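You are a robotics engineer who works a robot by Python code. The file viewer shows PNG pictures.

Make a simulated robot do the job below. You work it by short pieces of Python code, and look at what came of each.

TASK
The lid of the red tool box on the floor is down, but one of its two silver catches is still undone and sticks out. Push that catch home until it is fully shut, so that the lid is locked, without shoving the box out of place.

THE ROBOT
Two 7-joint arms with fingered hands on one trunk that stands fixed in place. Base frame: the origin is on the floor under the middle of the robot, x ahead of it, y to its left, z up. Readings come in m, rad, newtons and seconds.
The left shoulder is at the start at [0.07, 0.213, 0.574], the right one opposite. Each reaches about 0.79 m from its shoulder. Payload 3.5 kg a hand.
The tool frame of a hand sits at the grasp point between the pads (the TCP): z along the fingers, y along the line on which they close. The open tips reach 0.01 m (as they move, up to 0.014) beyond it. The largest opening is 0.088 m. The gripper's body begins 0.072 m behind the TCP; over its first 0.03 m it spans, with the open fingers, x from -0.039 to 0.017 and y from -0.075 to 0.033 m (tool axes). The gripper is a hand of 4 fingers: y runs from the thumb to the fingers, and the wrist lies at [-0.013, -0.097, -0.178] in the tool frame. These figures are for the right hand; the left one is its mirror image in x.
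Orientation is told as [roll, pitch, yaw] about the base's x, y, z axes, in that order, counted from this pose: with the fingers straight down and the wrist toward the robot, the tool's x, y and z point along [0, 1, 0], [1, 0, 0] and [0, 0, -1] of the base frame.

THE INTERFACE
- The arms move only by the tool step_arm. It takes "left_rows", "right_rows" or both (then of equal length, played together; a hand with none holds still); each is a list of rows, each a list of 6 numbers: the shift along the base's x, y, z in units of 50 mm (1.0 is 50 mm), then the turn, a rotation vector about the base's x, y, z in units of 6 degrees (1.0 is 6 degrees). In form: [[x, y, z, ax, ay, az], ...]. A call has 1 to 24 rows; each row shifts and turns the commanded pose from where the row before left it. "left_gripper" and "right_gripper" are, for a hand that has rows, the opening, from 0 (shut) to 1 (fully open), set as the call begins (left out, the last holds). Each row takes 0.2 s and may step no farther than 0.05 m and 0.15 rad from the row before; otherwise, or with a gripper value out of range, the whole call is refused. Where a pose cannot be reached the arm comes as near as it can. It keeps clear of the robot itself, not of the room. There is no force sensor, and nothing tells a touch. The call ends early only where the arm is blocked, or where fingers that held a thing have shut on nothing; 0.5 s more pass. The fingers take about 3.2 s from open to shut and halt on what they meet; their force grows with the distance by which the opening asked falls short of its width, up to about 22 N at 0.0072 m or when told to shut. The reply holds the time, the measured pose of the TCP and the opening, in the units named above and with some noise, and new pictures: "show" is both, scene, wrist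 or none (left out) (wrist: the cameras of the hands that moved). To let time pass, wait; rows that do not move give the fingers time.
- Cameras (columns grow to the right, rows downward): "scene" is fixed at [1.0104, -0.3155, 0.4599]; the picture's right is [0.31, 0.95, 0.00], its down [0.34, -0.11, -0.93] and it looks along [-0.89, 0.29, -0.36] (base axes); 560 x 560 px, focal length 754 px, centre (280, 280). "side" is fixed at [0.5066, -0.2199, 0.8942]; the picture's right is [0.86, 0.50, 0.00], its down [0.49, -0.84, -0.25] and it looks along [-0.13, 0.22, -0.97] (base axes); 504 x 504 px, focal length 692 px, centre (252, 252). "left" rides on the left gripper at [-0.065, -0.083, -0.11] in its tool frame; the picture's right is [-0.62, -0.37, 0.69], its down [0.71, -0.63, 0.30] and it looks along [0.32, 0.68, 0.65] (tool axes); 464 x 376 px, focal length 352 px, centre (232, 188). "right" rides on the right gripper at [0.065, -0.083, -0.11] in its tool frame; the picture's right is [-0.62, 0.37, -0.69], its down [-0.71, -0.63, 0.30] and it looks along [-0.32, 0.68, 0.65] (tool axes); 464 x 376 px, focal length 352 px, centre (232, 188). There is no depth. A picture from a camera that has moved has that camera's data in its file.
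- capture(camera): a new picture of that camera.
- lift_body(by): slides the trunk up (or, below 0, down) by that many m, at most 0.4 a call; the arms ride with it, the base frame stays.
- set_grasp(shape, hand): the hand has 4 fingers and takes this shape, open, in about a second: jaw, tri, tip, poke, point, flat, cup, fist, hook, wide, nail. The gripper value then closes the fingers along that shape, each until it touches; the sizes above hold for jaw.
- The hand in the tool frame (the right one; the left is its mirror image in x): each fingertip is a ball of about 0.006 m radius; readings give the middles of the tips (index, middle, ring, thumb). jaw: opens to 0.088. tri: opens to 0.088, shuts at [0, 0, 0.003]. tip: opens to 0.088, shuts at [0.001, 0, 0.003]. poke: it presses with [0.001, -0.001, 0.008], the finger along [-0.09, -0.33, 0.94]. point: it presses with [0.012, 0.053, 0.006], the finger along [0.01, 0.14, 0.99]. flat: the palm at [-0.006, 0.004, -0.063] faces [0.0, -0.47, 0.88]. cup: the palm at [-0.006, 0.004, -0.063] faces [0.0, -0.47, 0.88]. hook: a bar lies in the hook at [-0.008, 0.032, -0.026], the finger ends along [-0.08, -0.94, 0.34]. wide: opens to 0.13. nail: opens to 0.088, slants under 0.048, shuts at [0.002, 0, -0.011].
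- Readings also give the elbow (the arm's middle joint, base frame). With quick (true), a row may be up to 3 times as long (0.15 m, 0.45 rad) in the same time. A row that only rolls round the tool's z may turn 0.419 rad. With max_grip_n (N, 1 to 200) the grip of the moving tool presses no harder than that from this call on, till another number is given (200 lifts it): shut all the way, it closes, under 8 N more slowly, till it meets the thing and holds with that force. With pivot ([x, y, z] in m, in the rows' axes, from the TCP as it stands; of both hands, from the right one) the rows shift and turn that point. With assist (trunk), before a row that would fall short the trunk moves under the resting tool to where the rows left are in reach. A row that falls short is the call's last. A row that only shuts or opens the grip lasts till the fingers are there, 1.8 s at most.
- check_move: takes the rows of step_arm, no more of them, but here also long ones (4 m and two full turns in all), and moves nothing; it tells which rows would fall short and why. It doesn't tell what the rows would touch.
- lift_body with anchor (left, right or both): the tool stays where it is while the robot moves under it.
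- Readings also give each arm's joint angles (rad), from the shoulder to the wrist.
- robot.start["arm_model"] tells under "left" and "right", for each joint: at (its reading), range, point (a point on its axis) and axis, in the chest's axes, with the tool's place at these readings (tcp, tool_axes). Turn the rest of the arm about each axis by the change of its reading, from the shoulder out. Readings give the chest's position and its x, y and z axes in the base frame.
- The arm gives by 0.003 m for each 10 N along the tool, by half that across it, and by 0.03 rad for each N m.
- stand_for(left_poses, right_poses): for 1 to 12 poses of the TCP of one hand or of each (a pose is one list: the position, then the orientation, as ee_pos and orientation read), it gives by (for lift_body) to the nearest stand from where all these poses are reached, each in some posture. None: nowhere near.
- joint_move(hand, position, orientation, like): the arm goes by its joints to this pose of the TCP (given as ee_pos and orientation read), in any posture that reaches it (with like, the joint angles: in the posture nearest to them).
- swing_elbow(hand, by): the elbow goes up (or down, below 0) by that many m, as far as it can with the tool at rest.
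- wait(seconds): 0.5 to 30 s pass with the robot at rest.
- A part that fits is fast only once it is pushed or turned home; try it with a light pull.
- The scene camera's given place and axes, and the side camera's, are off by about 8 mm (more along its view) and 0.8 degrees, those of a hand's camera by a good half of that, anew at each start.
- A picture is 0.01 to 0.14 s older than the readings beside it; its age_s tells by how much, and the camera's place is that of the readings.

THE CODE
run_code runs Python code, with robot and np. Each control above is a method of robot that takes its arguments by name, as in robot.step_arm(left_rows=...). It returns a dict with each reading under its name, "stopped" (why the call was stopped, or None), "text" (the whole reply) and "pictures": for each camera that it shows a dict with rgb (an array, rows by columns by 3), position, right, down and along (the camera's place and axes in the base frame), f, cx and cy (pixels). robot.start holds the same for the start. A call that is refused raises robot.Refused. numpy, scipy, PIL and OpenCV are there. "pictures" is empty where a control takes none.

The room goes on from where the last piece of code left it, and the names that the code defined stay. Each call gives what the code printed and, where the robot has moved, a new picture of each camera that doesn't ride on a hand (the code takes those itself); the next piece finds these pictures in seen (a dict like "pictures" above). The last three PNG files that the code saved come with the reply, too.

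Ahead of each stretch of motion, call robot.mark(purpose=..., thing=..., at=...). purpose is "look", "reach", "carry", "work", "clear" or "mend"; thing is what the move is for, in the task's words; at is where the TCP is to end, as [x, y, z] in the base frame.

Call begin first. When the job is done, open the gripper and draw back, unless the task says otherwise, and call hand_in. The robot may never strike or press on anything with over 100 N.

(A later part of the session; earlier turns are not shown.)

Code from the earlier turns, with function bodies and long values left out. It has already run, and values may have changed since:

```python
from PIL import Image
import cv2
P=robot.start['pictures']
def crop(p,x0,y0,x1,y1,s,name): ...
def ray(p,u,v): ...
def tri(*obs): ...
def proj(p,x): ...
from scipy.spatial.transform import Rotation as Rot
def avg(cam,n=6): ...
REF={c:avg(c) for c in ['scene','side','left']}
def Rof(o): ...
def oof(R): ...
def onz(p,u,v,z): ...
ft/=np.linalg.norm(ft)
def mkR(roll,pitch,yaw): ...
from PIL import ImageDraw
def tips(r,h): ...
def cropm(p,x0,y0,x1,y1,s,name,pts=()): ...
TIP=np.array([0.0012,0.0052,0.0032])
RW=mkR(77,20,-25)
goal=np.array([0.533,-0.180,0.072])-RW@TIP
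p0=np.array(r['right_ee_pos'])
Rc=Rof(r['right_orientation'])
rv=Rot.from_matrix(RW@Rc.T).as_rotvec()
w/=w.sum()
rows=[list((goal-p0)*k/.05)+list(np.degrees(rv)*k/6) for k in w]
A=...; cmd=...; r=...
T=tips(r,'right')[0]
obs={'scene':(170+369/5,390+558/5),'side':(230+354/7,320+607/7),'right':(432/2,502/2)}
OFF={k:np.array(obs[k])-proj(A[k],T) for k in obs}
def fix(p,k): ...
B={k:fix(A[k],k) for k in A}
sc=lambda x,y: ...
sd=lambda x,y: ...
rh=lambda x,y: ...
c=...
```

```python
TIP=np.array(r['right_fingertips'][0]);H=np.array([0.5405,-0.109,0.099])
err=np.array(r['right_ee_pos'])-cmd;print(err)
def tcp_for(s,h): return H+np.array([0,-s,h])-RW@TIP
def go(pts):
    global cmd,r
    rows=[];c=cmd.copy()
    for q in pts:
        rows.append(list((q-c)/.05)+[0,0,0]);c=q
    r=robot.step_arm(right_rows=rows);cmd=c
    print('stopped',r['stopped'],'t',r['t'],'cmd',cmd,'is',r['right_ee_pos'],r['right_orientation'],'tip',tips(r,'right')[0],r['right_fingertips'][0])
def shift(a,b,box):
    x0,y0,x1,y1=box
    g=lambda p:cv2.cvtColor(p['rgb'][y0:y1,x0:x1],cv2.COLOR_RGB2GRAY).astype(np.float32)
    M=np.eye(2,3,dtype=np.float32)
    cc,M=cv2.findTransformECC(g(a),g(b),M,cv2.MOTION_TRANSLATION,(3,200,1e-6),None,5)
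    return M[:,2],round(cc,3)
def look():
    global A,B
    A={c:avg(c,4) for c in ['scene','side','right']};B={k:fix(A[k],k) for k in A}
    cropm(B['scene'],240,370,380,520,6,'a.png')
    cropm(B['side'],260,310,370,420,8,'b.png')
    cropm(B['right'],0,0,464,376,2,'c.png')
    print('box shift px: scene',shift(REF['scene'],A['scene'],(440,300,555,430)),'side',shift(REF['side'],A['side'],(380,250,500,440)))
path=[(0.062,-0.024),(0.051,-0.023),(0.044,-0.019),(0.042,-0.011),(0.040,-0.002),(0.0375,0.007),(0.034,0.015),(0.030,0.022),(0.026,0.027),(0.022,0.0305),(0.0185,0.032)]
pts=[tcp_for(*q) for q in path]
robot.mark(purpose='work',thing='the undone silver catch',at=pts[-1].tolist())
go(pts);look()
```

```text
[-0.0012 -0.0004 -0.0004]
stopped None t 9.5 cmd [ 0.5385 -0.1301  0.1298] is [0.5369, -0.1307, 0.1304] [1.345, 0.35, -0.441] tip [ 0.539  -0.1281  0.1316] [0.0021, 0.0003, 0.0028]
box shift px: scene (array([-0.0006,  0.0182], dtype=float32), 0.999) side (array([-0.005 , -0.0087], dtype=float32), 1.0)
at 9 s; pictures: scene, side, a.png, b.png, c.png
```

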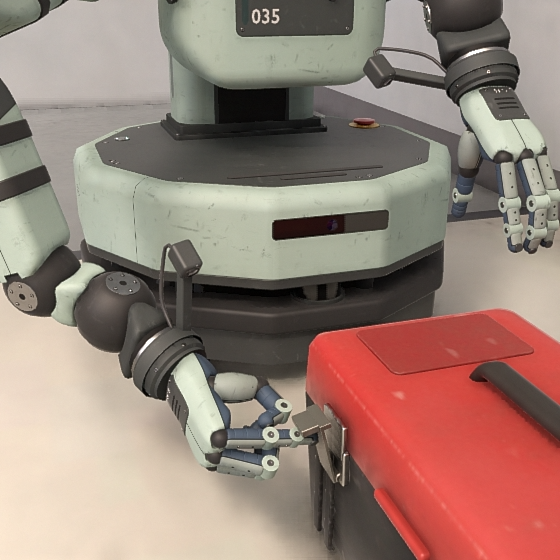

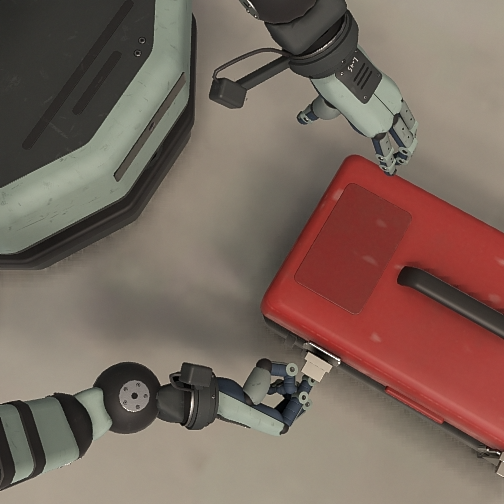

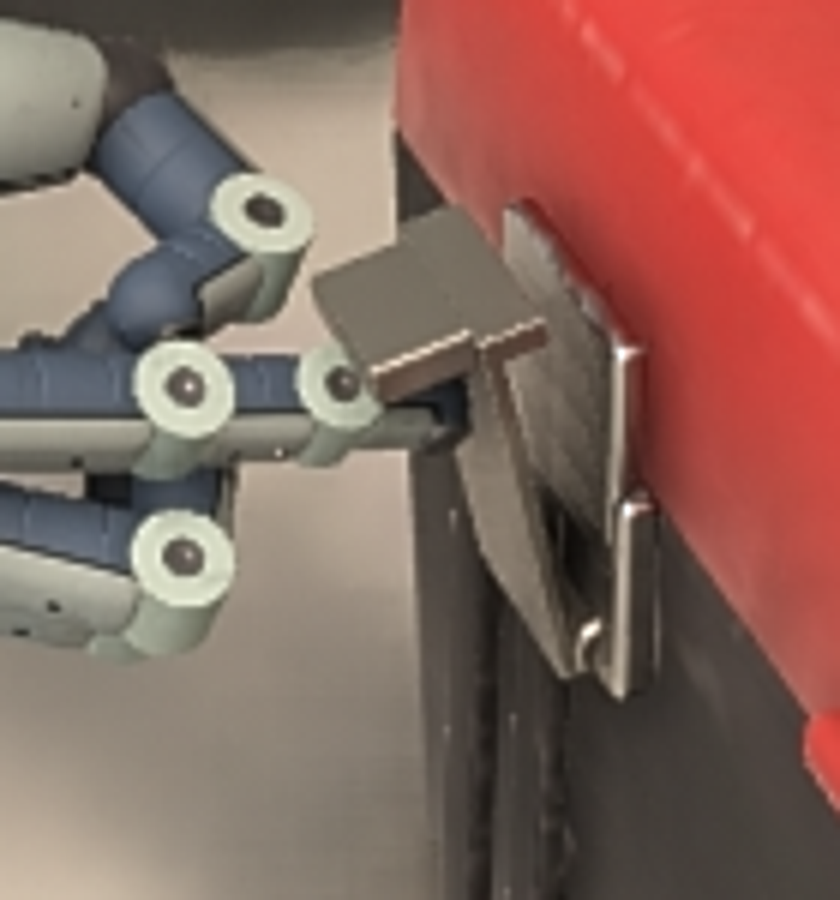

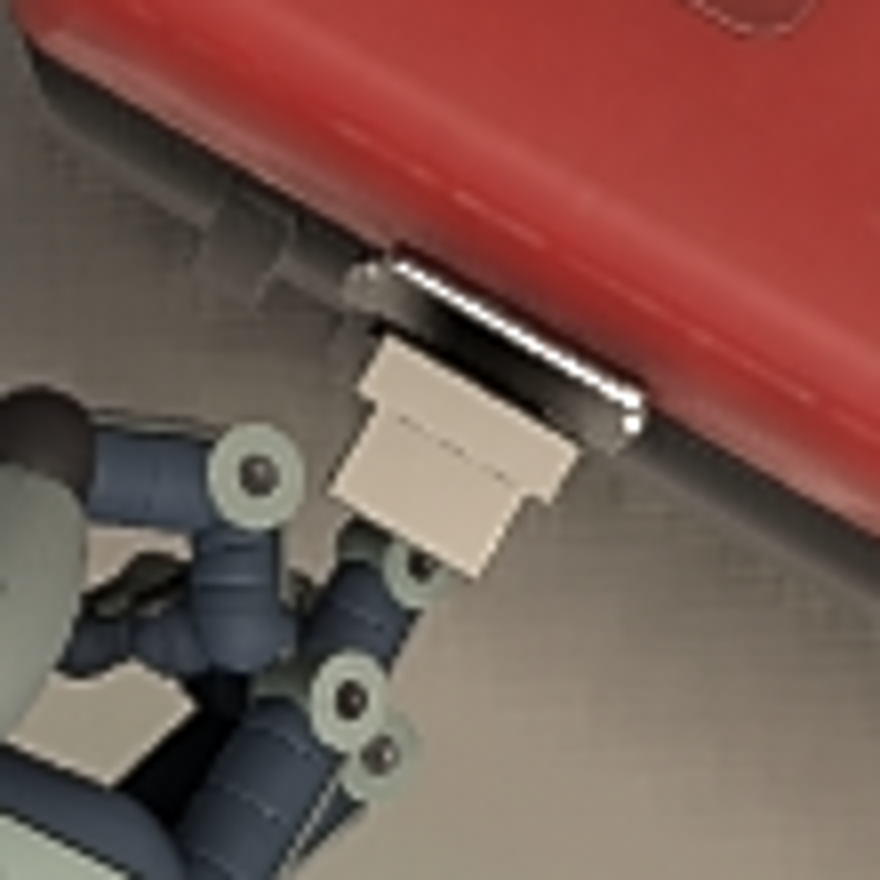

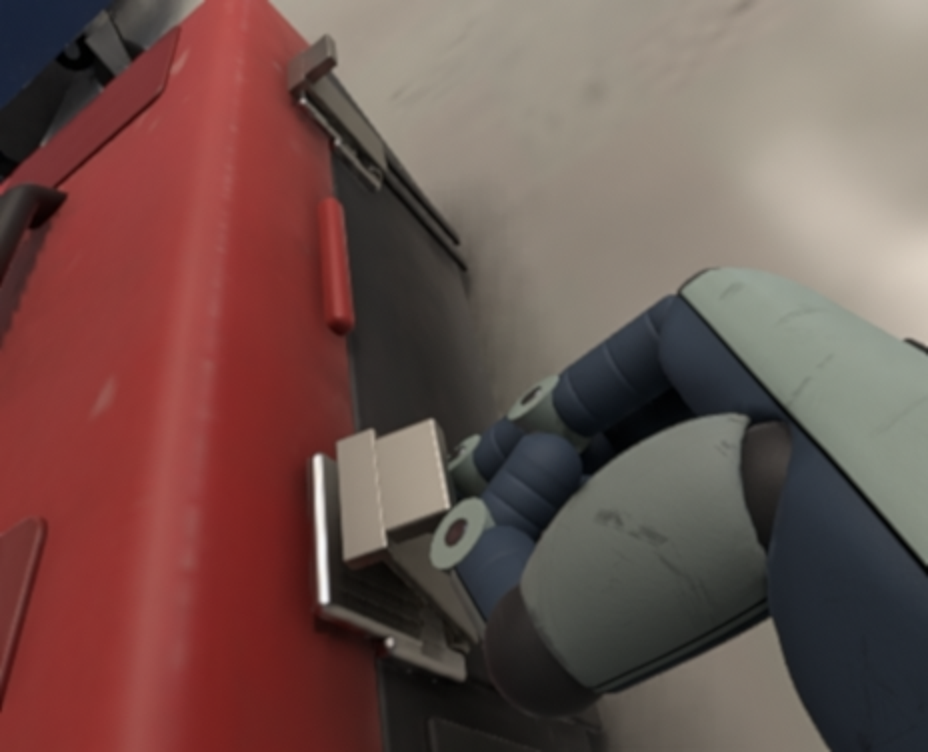

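```python
pts=[tcp_for(*q) for q in [(0.0155,0.033),(0.013,0.0337),(0.011,0.034),(0.009,0.034)]]
robot.mark(purpose='work',thing='the undone silver catch',at=pts[-1].tolist())
go(pts);look()
```

```text
stopped None t 10.5 cmd [ 0.5385 -0.1206  0.1318] is [0.5362, -0.1213, 0.1324] [1.34, 0.351, -0.441] tip [ 0.5383 -0.1187  0.1336] [0.0021, 0.0003, 0.0028]
box shift px: scene (array([-0.0082,  0.0198], dtype=float32), 0.999) side (array([-0.0313, -0.0264], dtype=float32), 1.0)
at 10 s; pictures: scene, side, a.png, b.png, c.png
```

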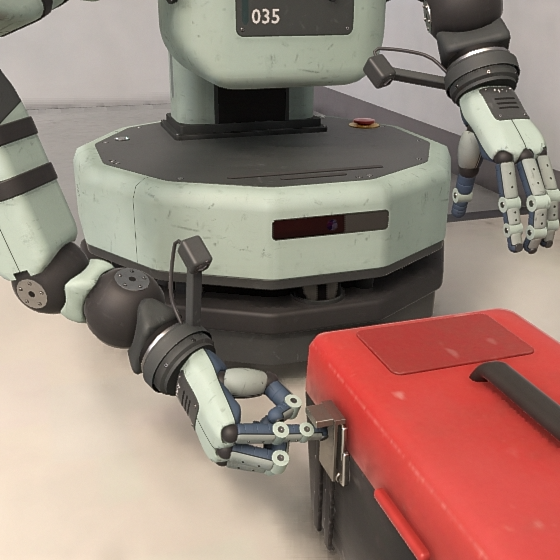

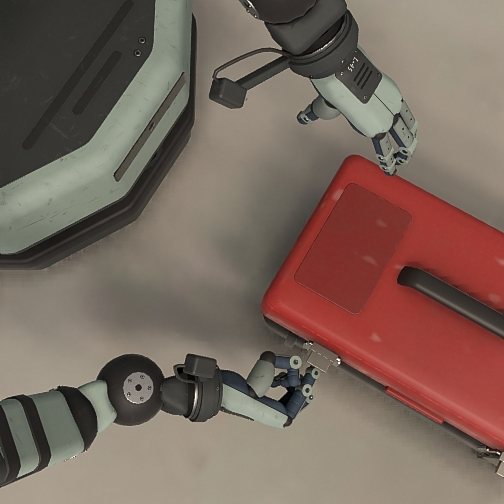

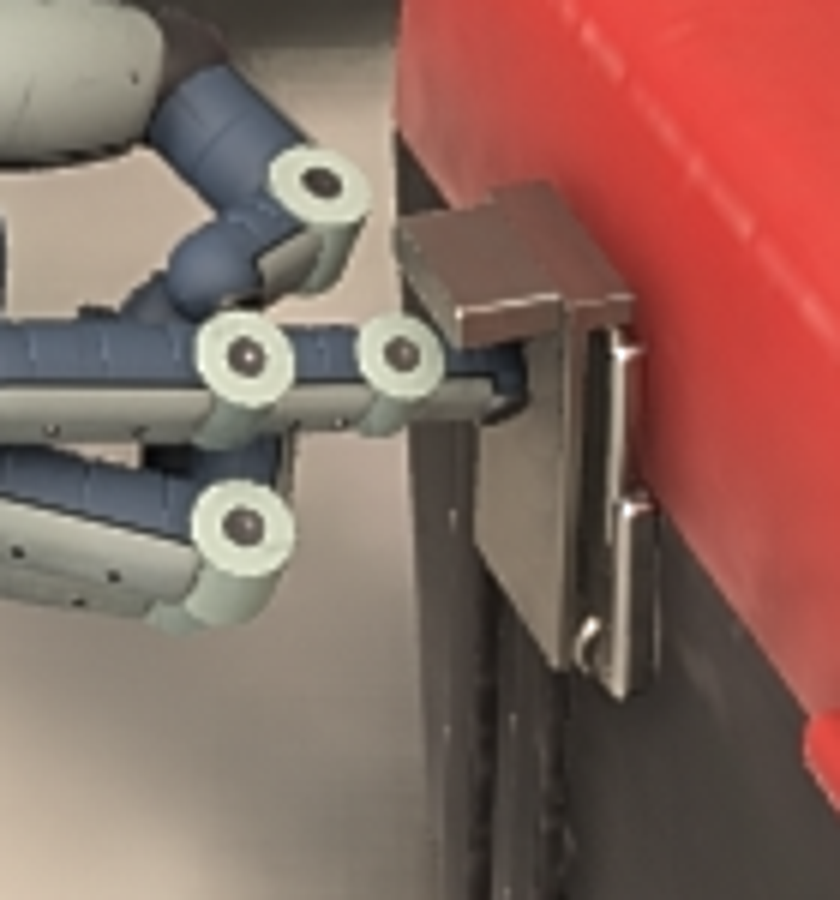

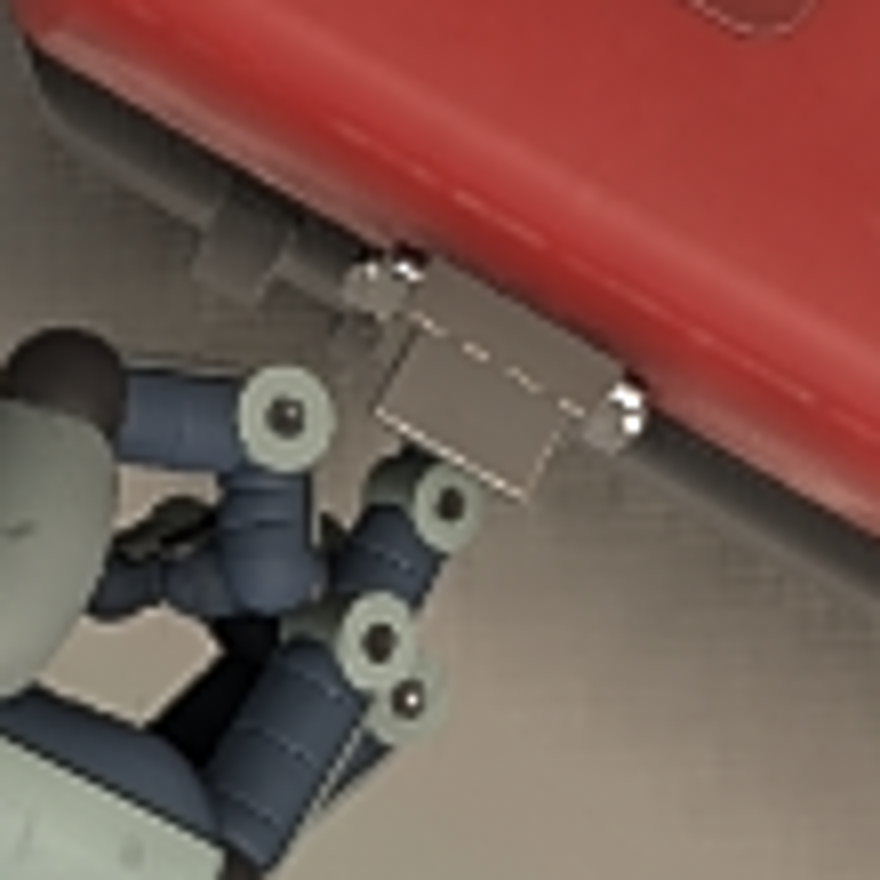

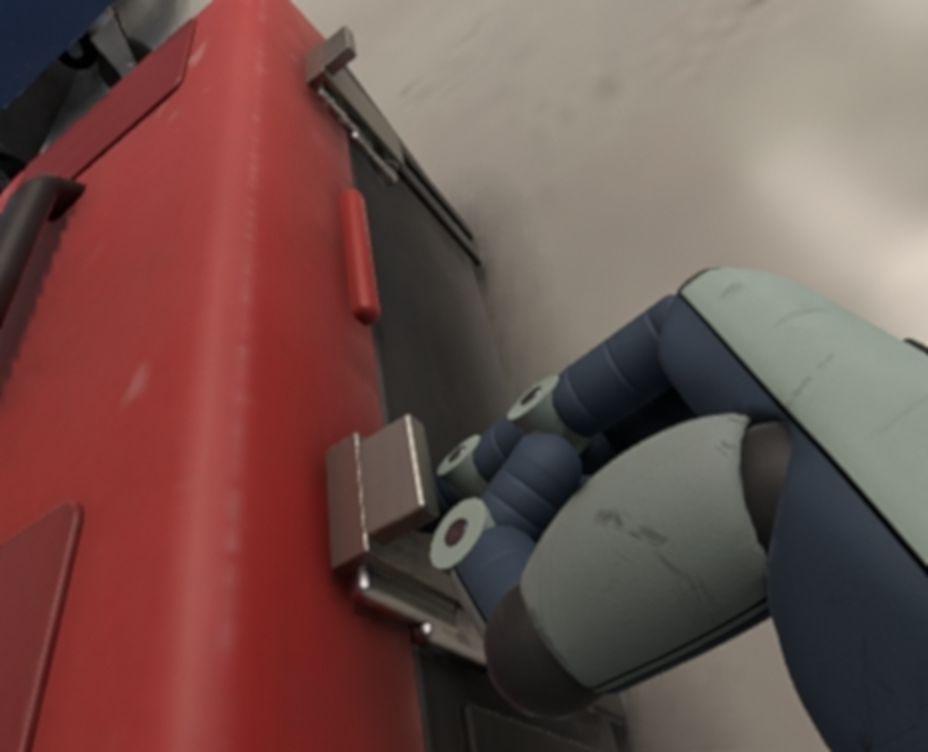

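```python
S=B['side']
nt=onz(S,260+376/8,310+412/8,.150);nk=onz(S,260+405/8,310+266/8,.146)
ftb=onz(S,434+628/10,414+592/10,.150);fk=onz(S,434+645/10,414+393/10,.146)
print('near',nt,nk,nt-nk);print('far',ftb,fk,ftb-fk)
sc=lambda x,y:(B['scene'],240+x/6,370+y/6)
def onx(p,u,v,x):
    o,d=ray(p,u,v);return o+d*(x-o[0])/d[0]
a=onx(*sc(565,340),.553);b=onx(*sc(556,665),.553);print('flap edge',a,b,np.degrees(np.arctan2(a[1]-b[1],a[2]-b[2])))
a=onx(*sc(619,515),.559);b=onx(*sc(612,690),.559);print('base plate edge',a,b,np.degrees(np.arctan2(a[1]-b[1],a[2]-b[2])))
PRESS=A
big=avg('scene',10);cropm(big,300,395,360,495,11,'a.png')
big=avg('right',10);cropm(big,140,5,220,100,10,'b.png');cropm(big,150,195,260,345,7,'c.png')
```

```text
near [ 0.5271 -0.1274  0.15  ] [ 0.5211 -0.1079  0.146 ] [ 0.006  -0.0195  0.004 ]
far [ 0.7502 -0.1289  0.15  ] [ 0.7446 -0.1096  0.146 ] [ 0.0055 -0.0193  0.004 ]
flap edge [ 0.553  -0.1132  0.1465] [ 0.553  -0.1127  0.0968] -0.5036473955946152
base plate edge [ 0.559  -0.1074  0.1228] [ 0.559  -0.1073  0.0958] -0.14838916543870595
at 10 s; pictures: a.png, b.png, c.png
```

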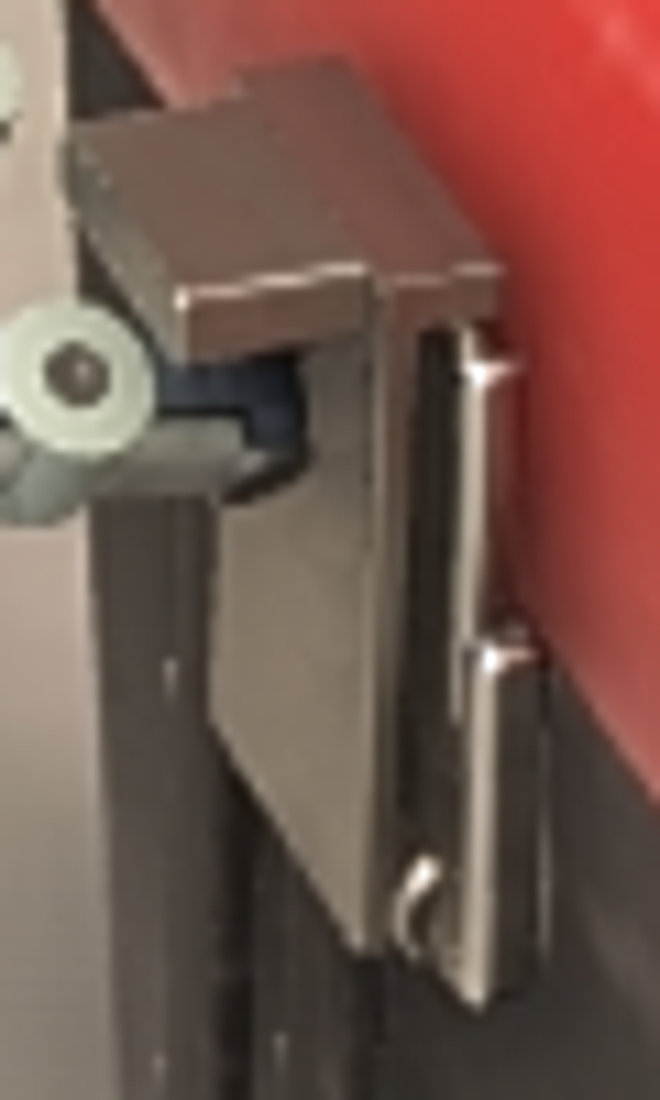

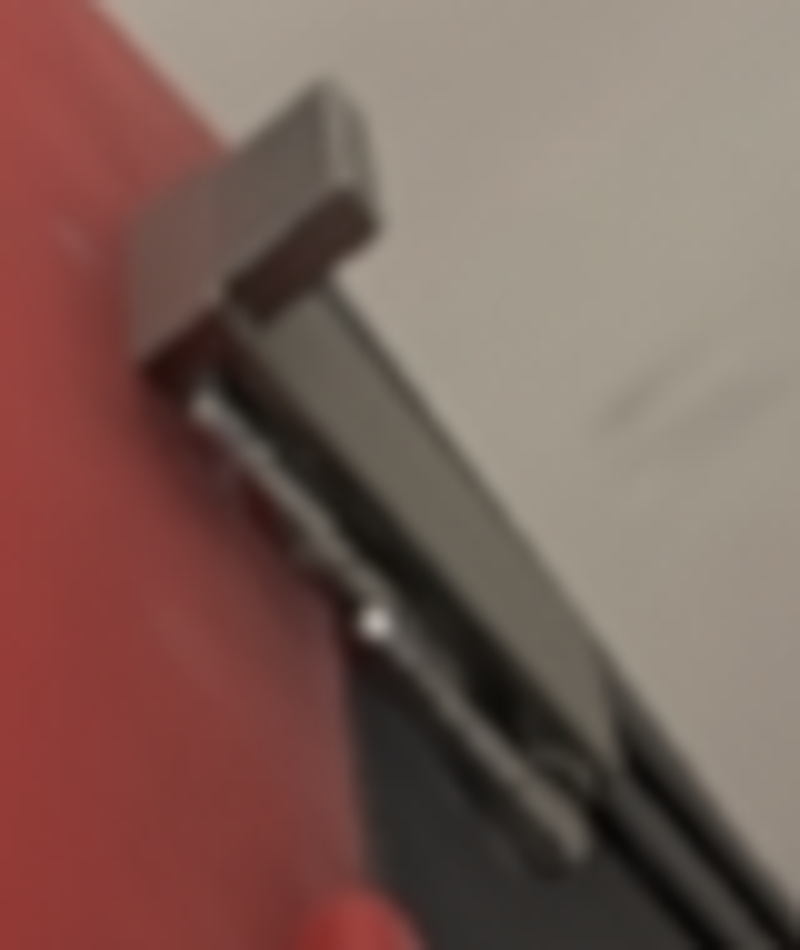

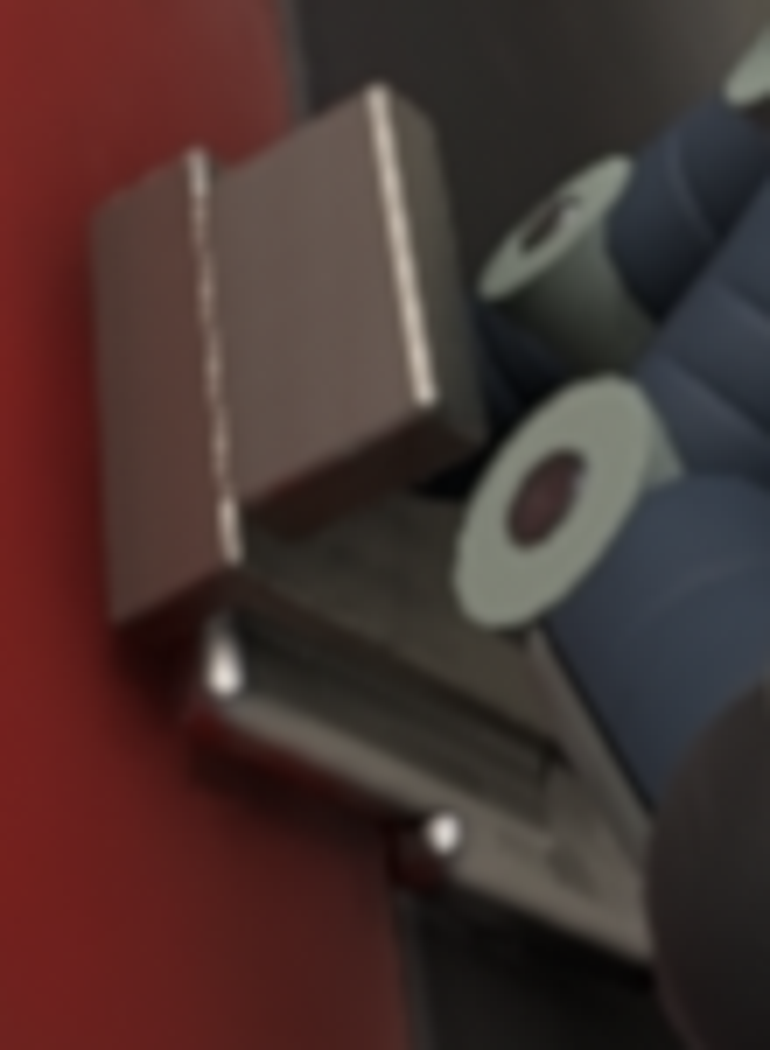

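```python
pts=[cmd+np.array(d) for d in [(0,-.008,0),(0,-.026,0),(-.003,-.052,.006),(-.009,-.080,.022),(-.016,-.104,.042),(-.020,-.118,.056)]]
robot.mark(purpose='clear',thing='the silver catch',at=pts[-1].tolist())
go(pts)
r=robot.set_grasp(shape='jaw',hand='right');print(r['stopped'],r['right_opening'],r['right_shape'])
look()
print('catch shift since pressed (px)',shift(PRESS['scene'],A['scene'],(322,398,347,424)),shift(PRESS['side'],A['side'],(308,341,340,366)))
```

```text
stopped None t 12.1 cmd [ 0.5185 -0.2386  0.1878] is [0.516, -0.2369, 0.1904] [1.343, 0.351, -0.441] tip [ 0.5172 -0.2347  0.1919] [0.002, -0.0004, 0.0021]
None 0.0784 jaw
box shift px: scene (array([-0.0164, -0.0117], dtype=float32), 0.999) side (array([-0.0316, -0.0241], dtype=float32), 1.0)
catch shift since pressed (px) (array([-0.0707,  0.1211], dtype=float32), 0.835) (array([-0.0615,  0.0297], dtype=float32), 0.997)
at 13 s; pictures: scene, side, a.png, b.png, c.png
```

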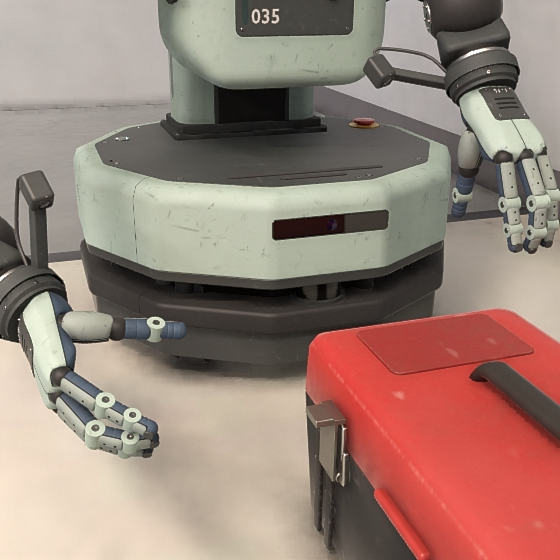

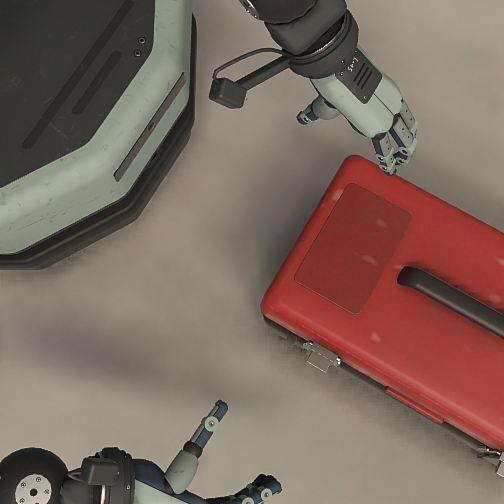

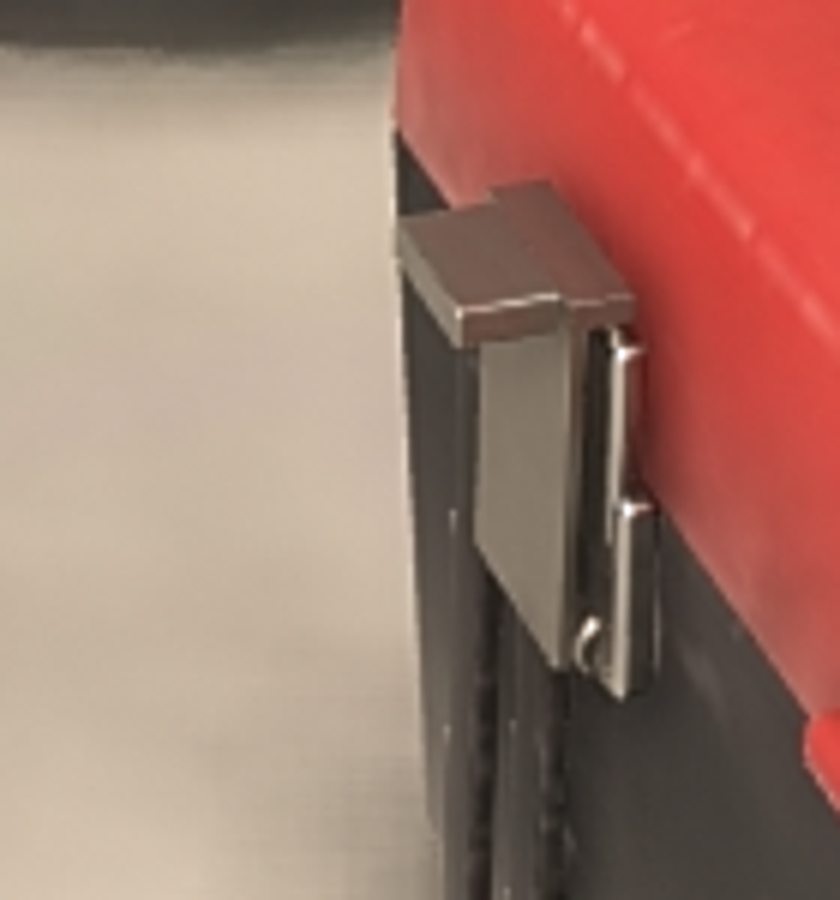

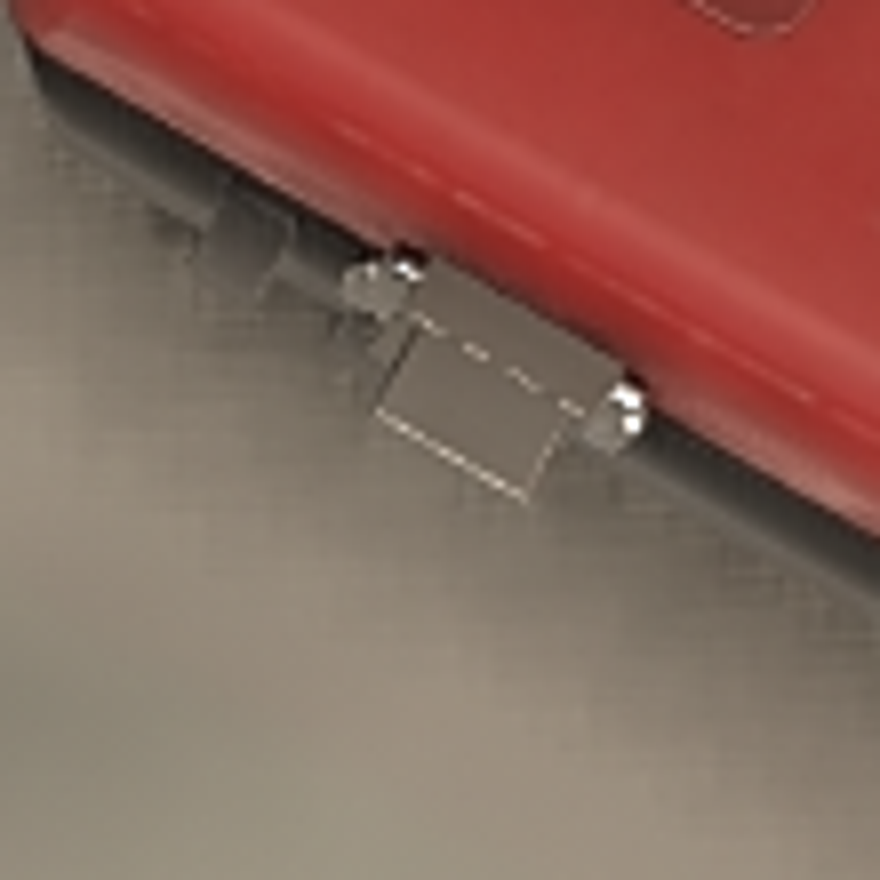

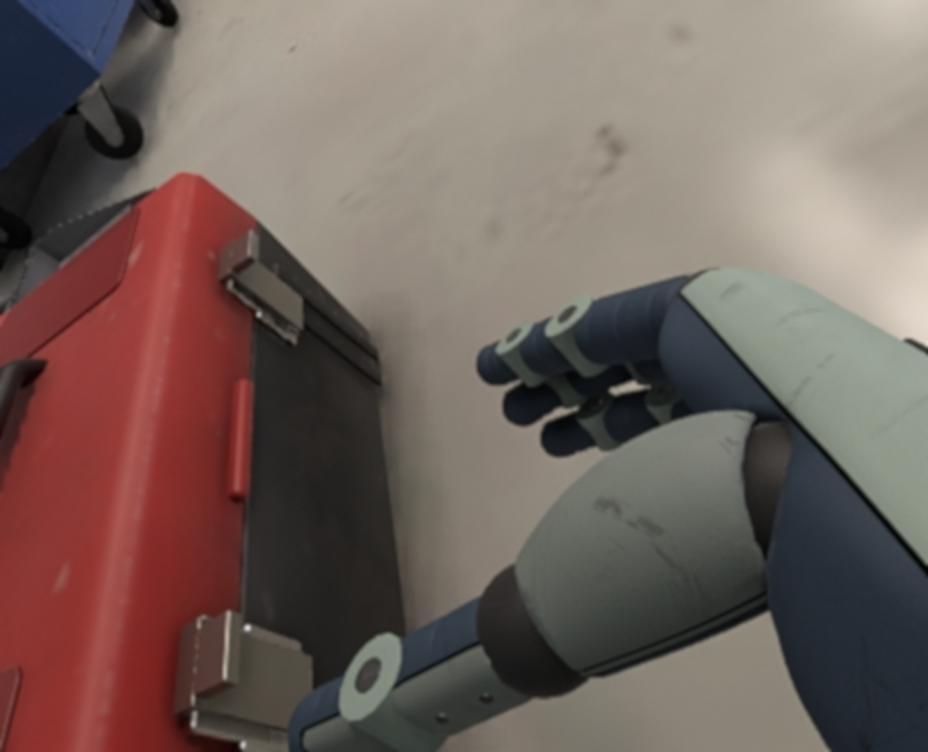

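Request:
hand_in()

```text
Handed in.
```

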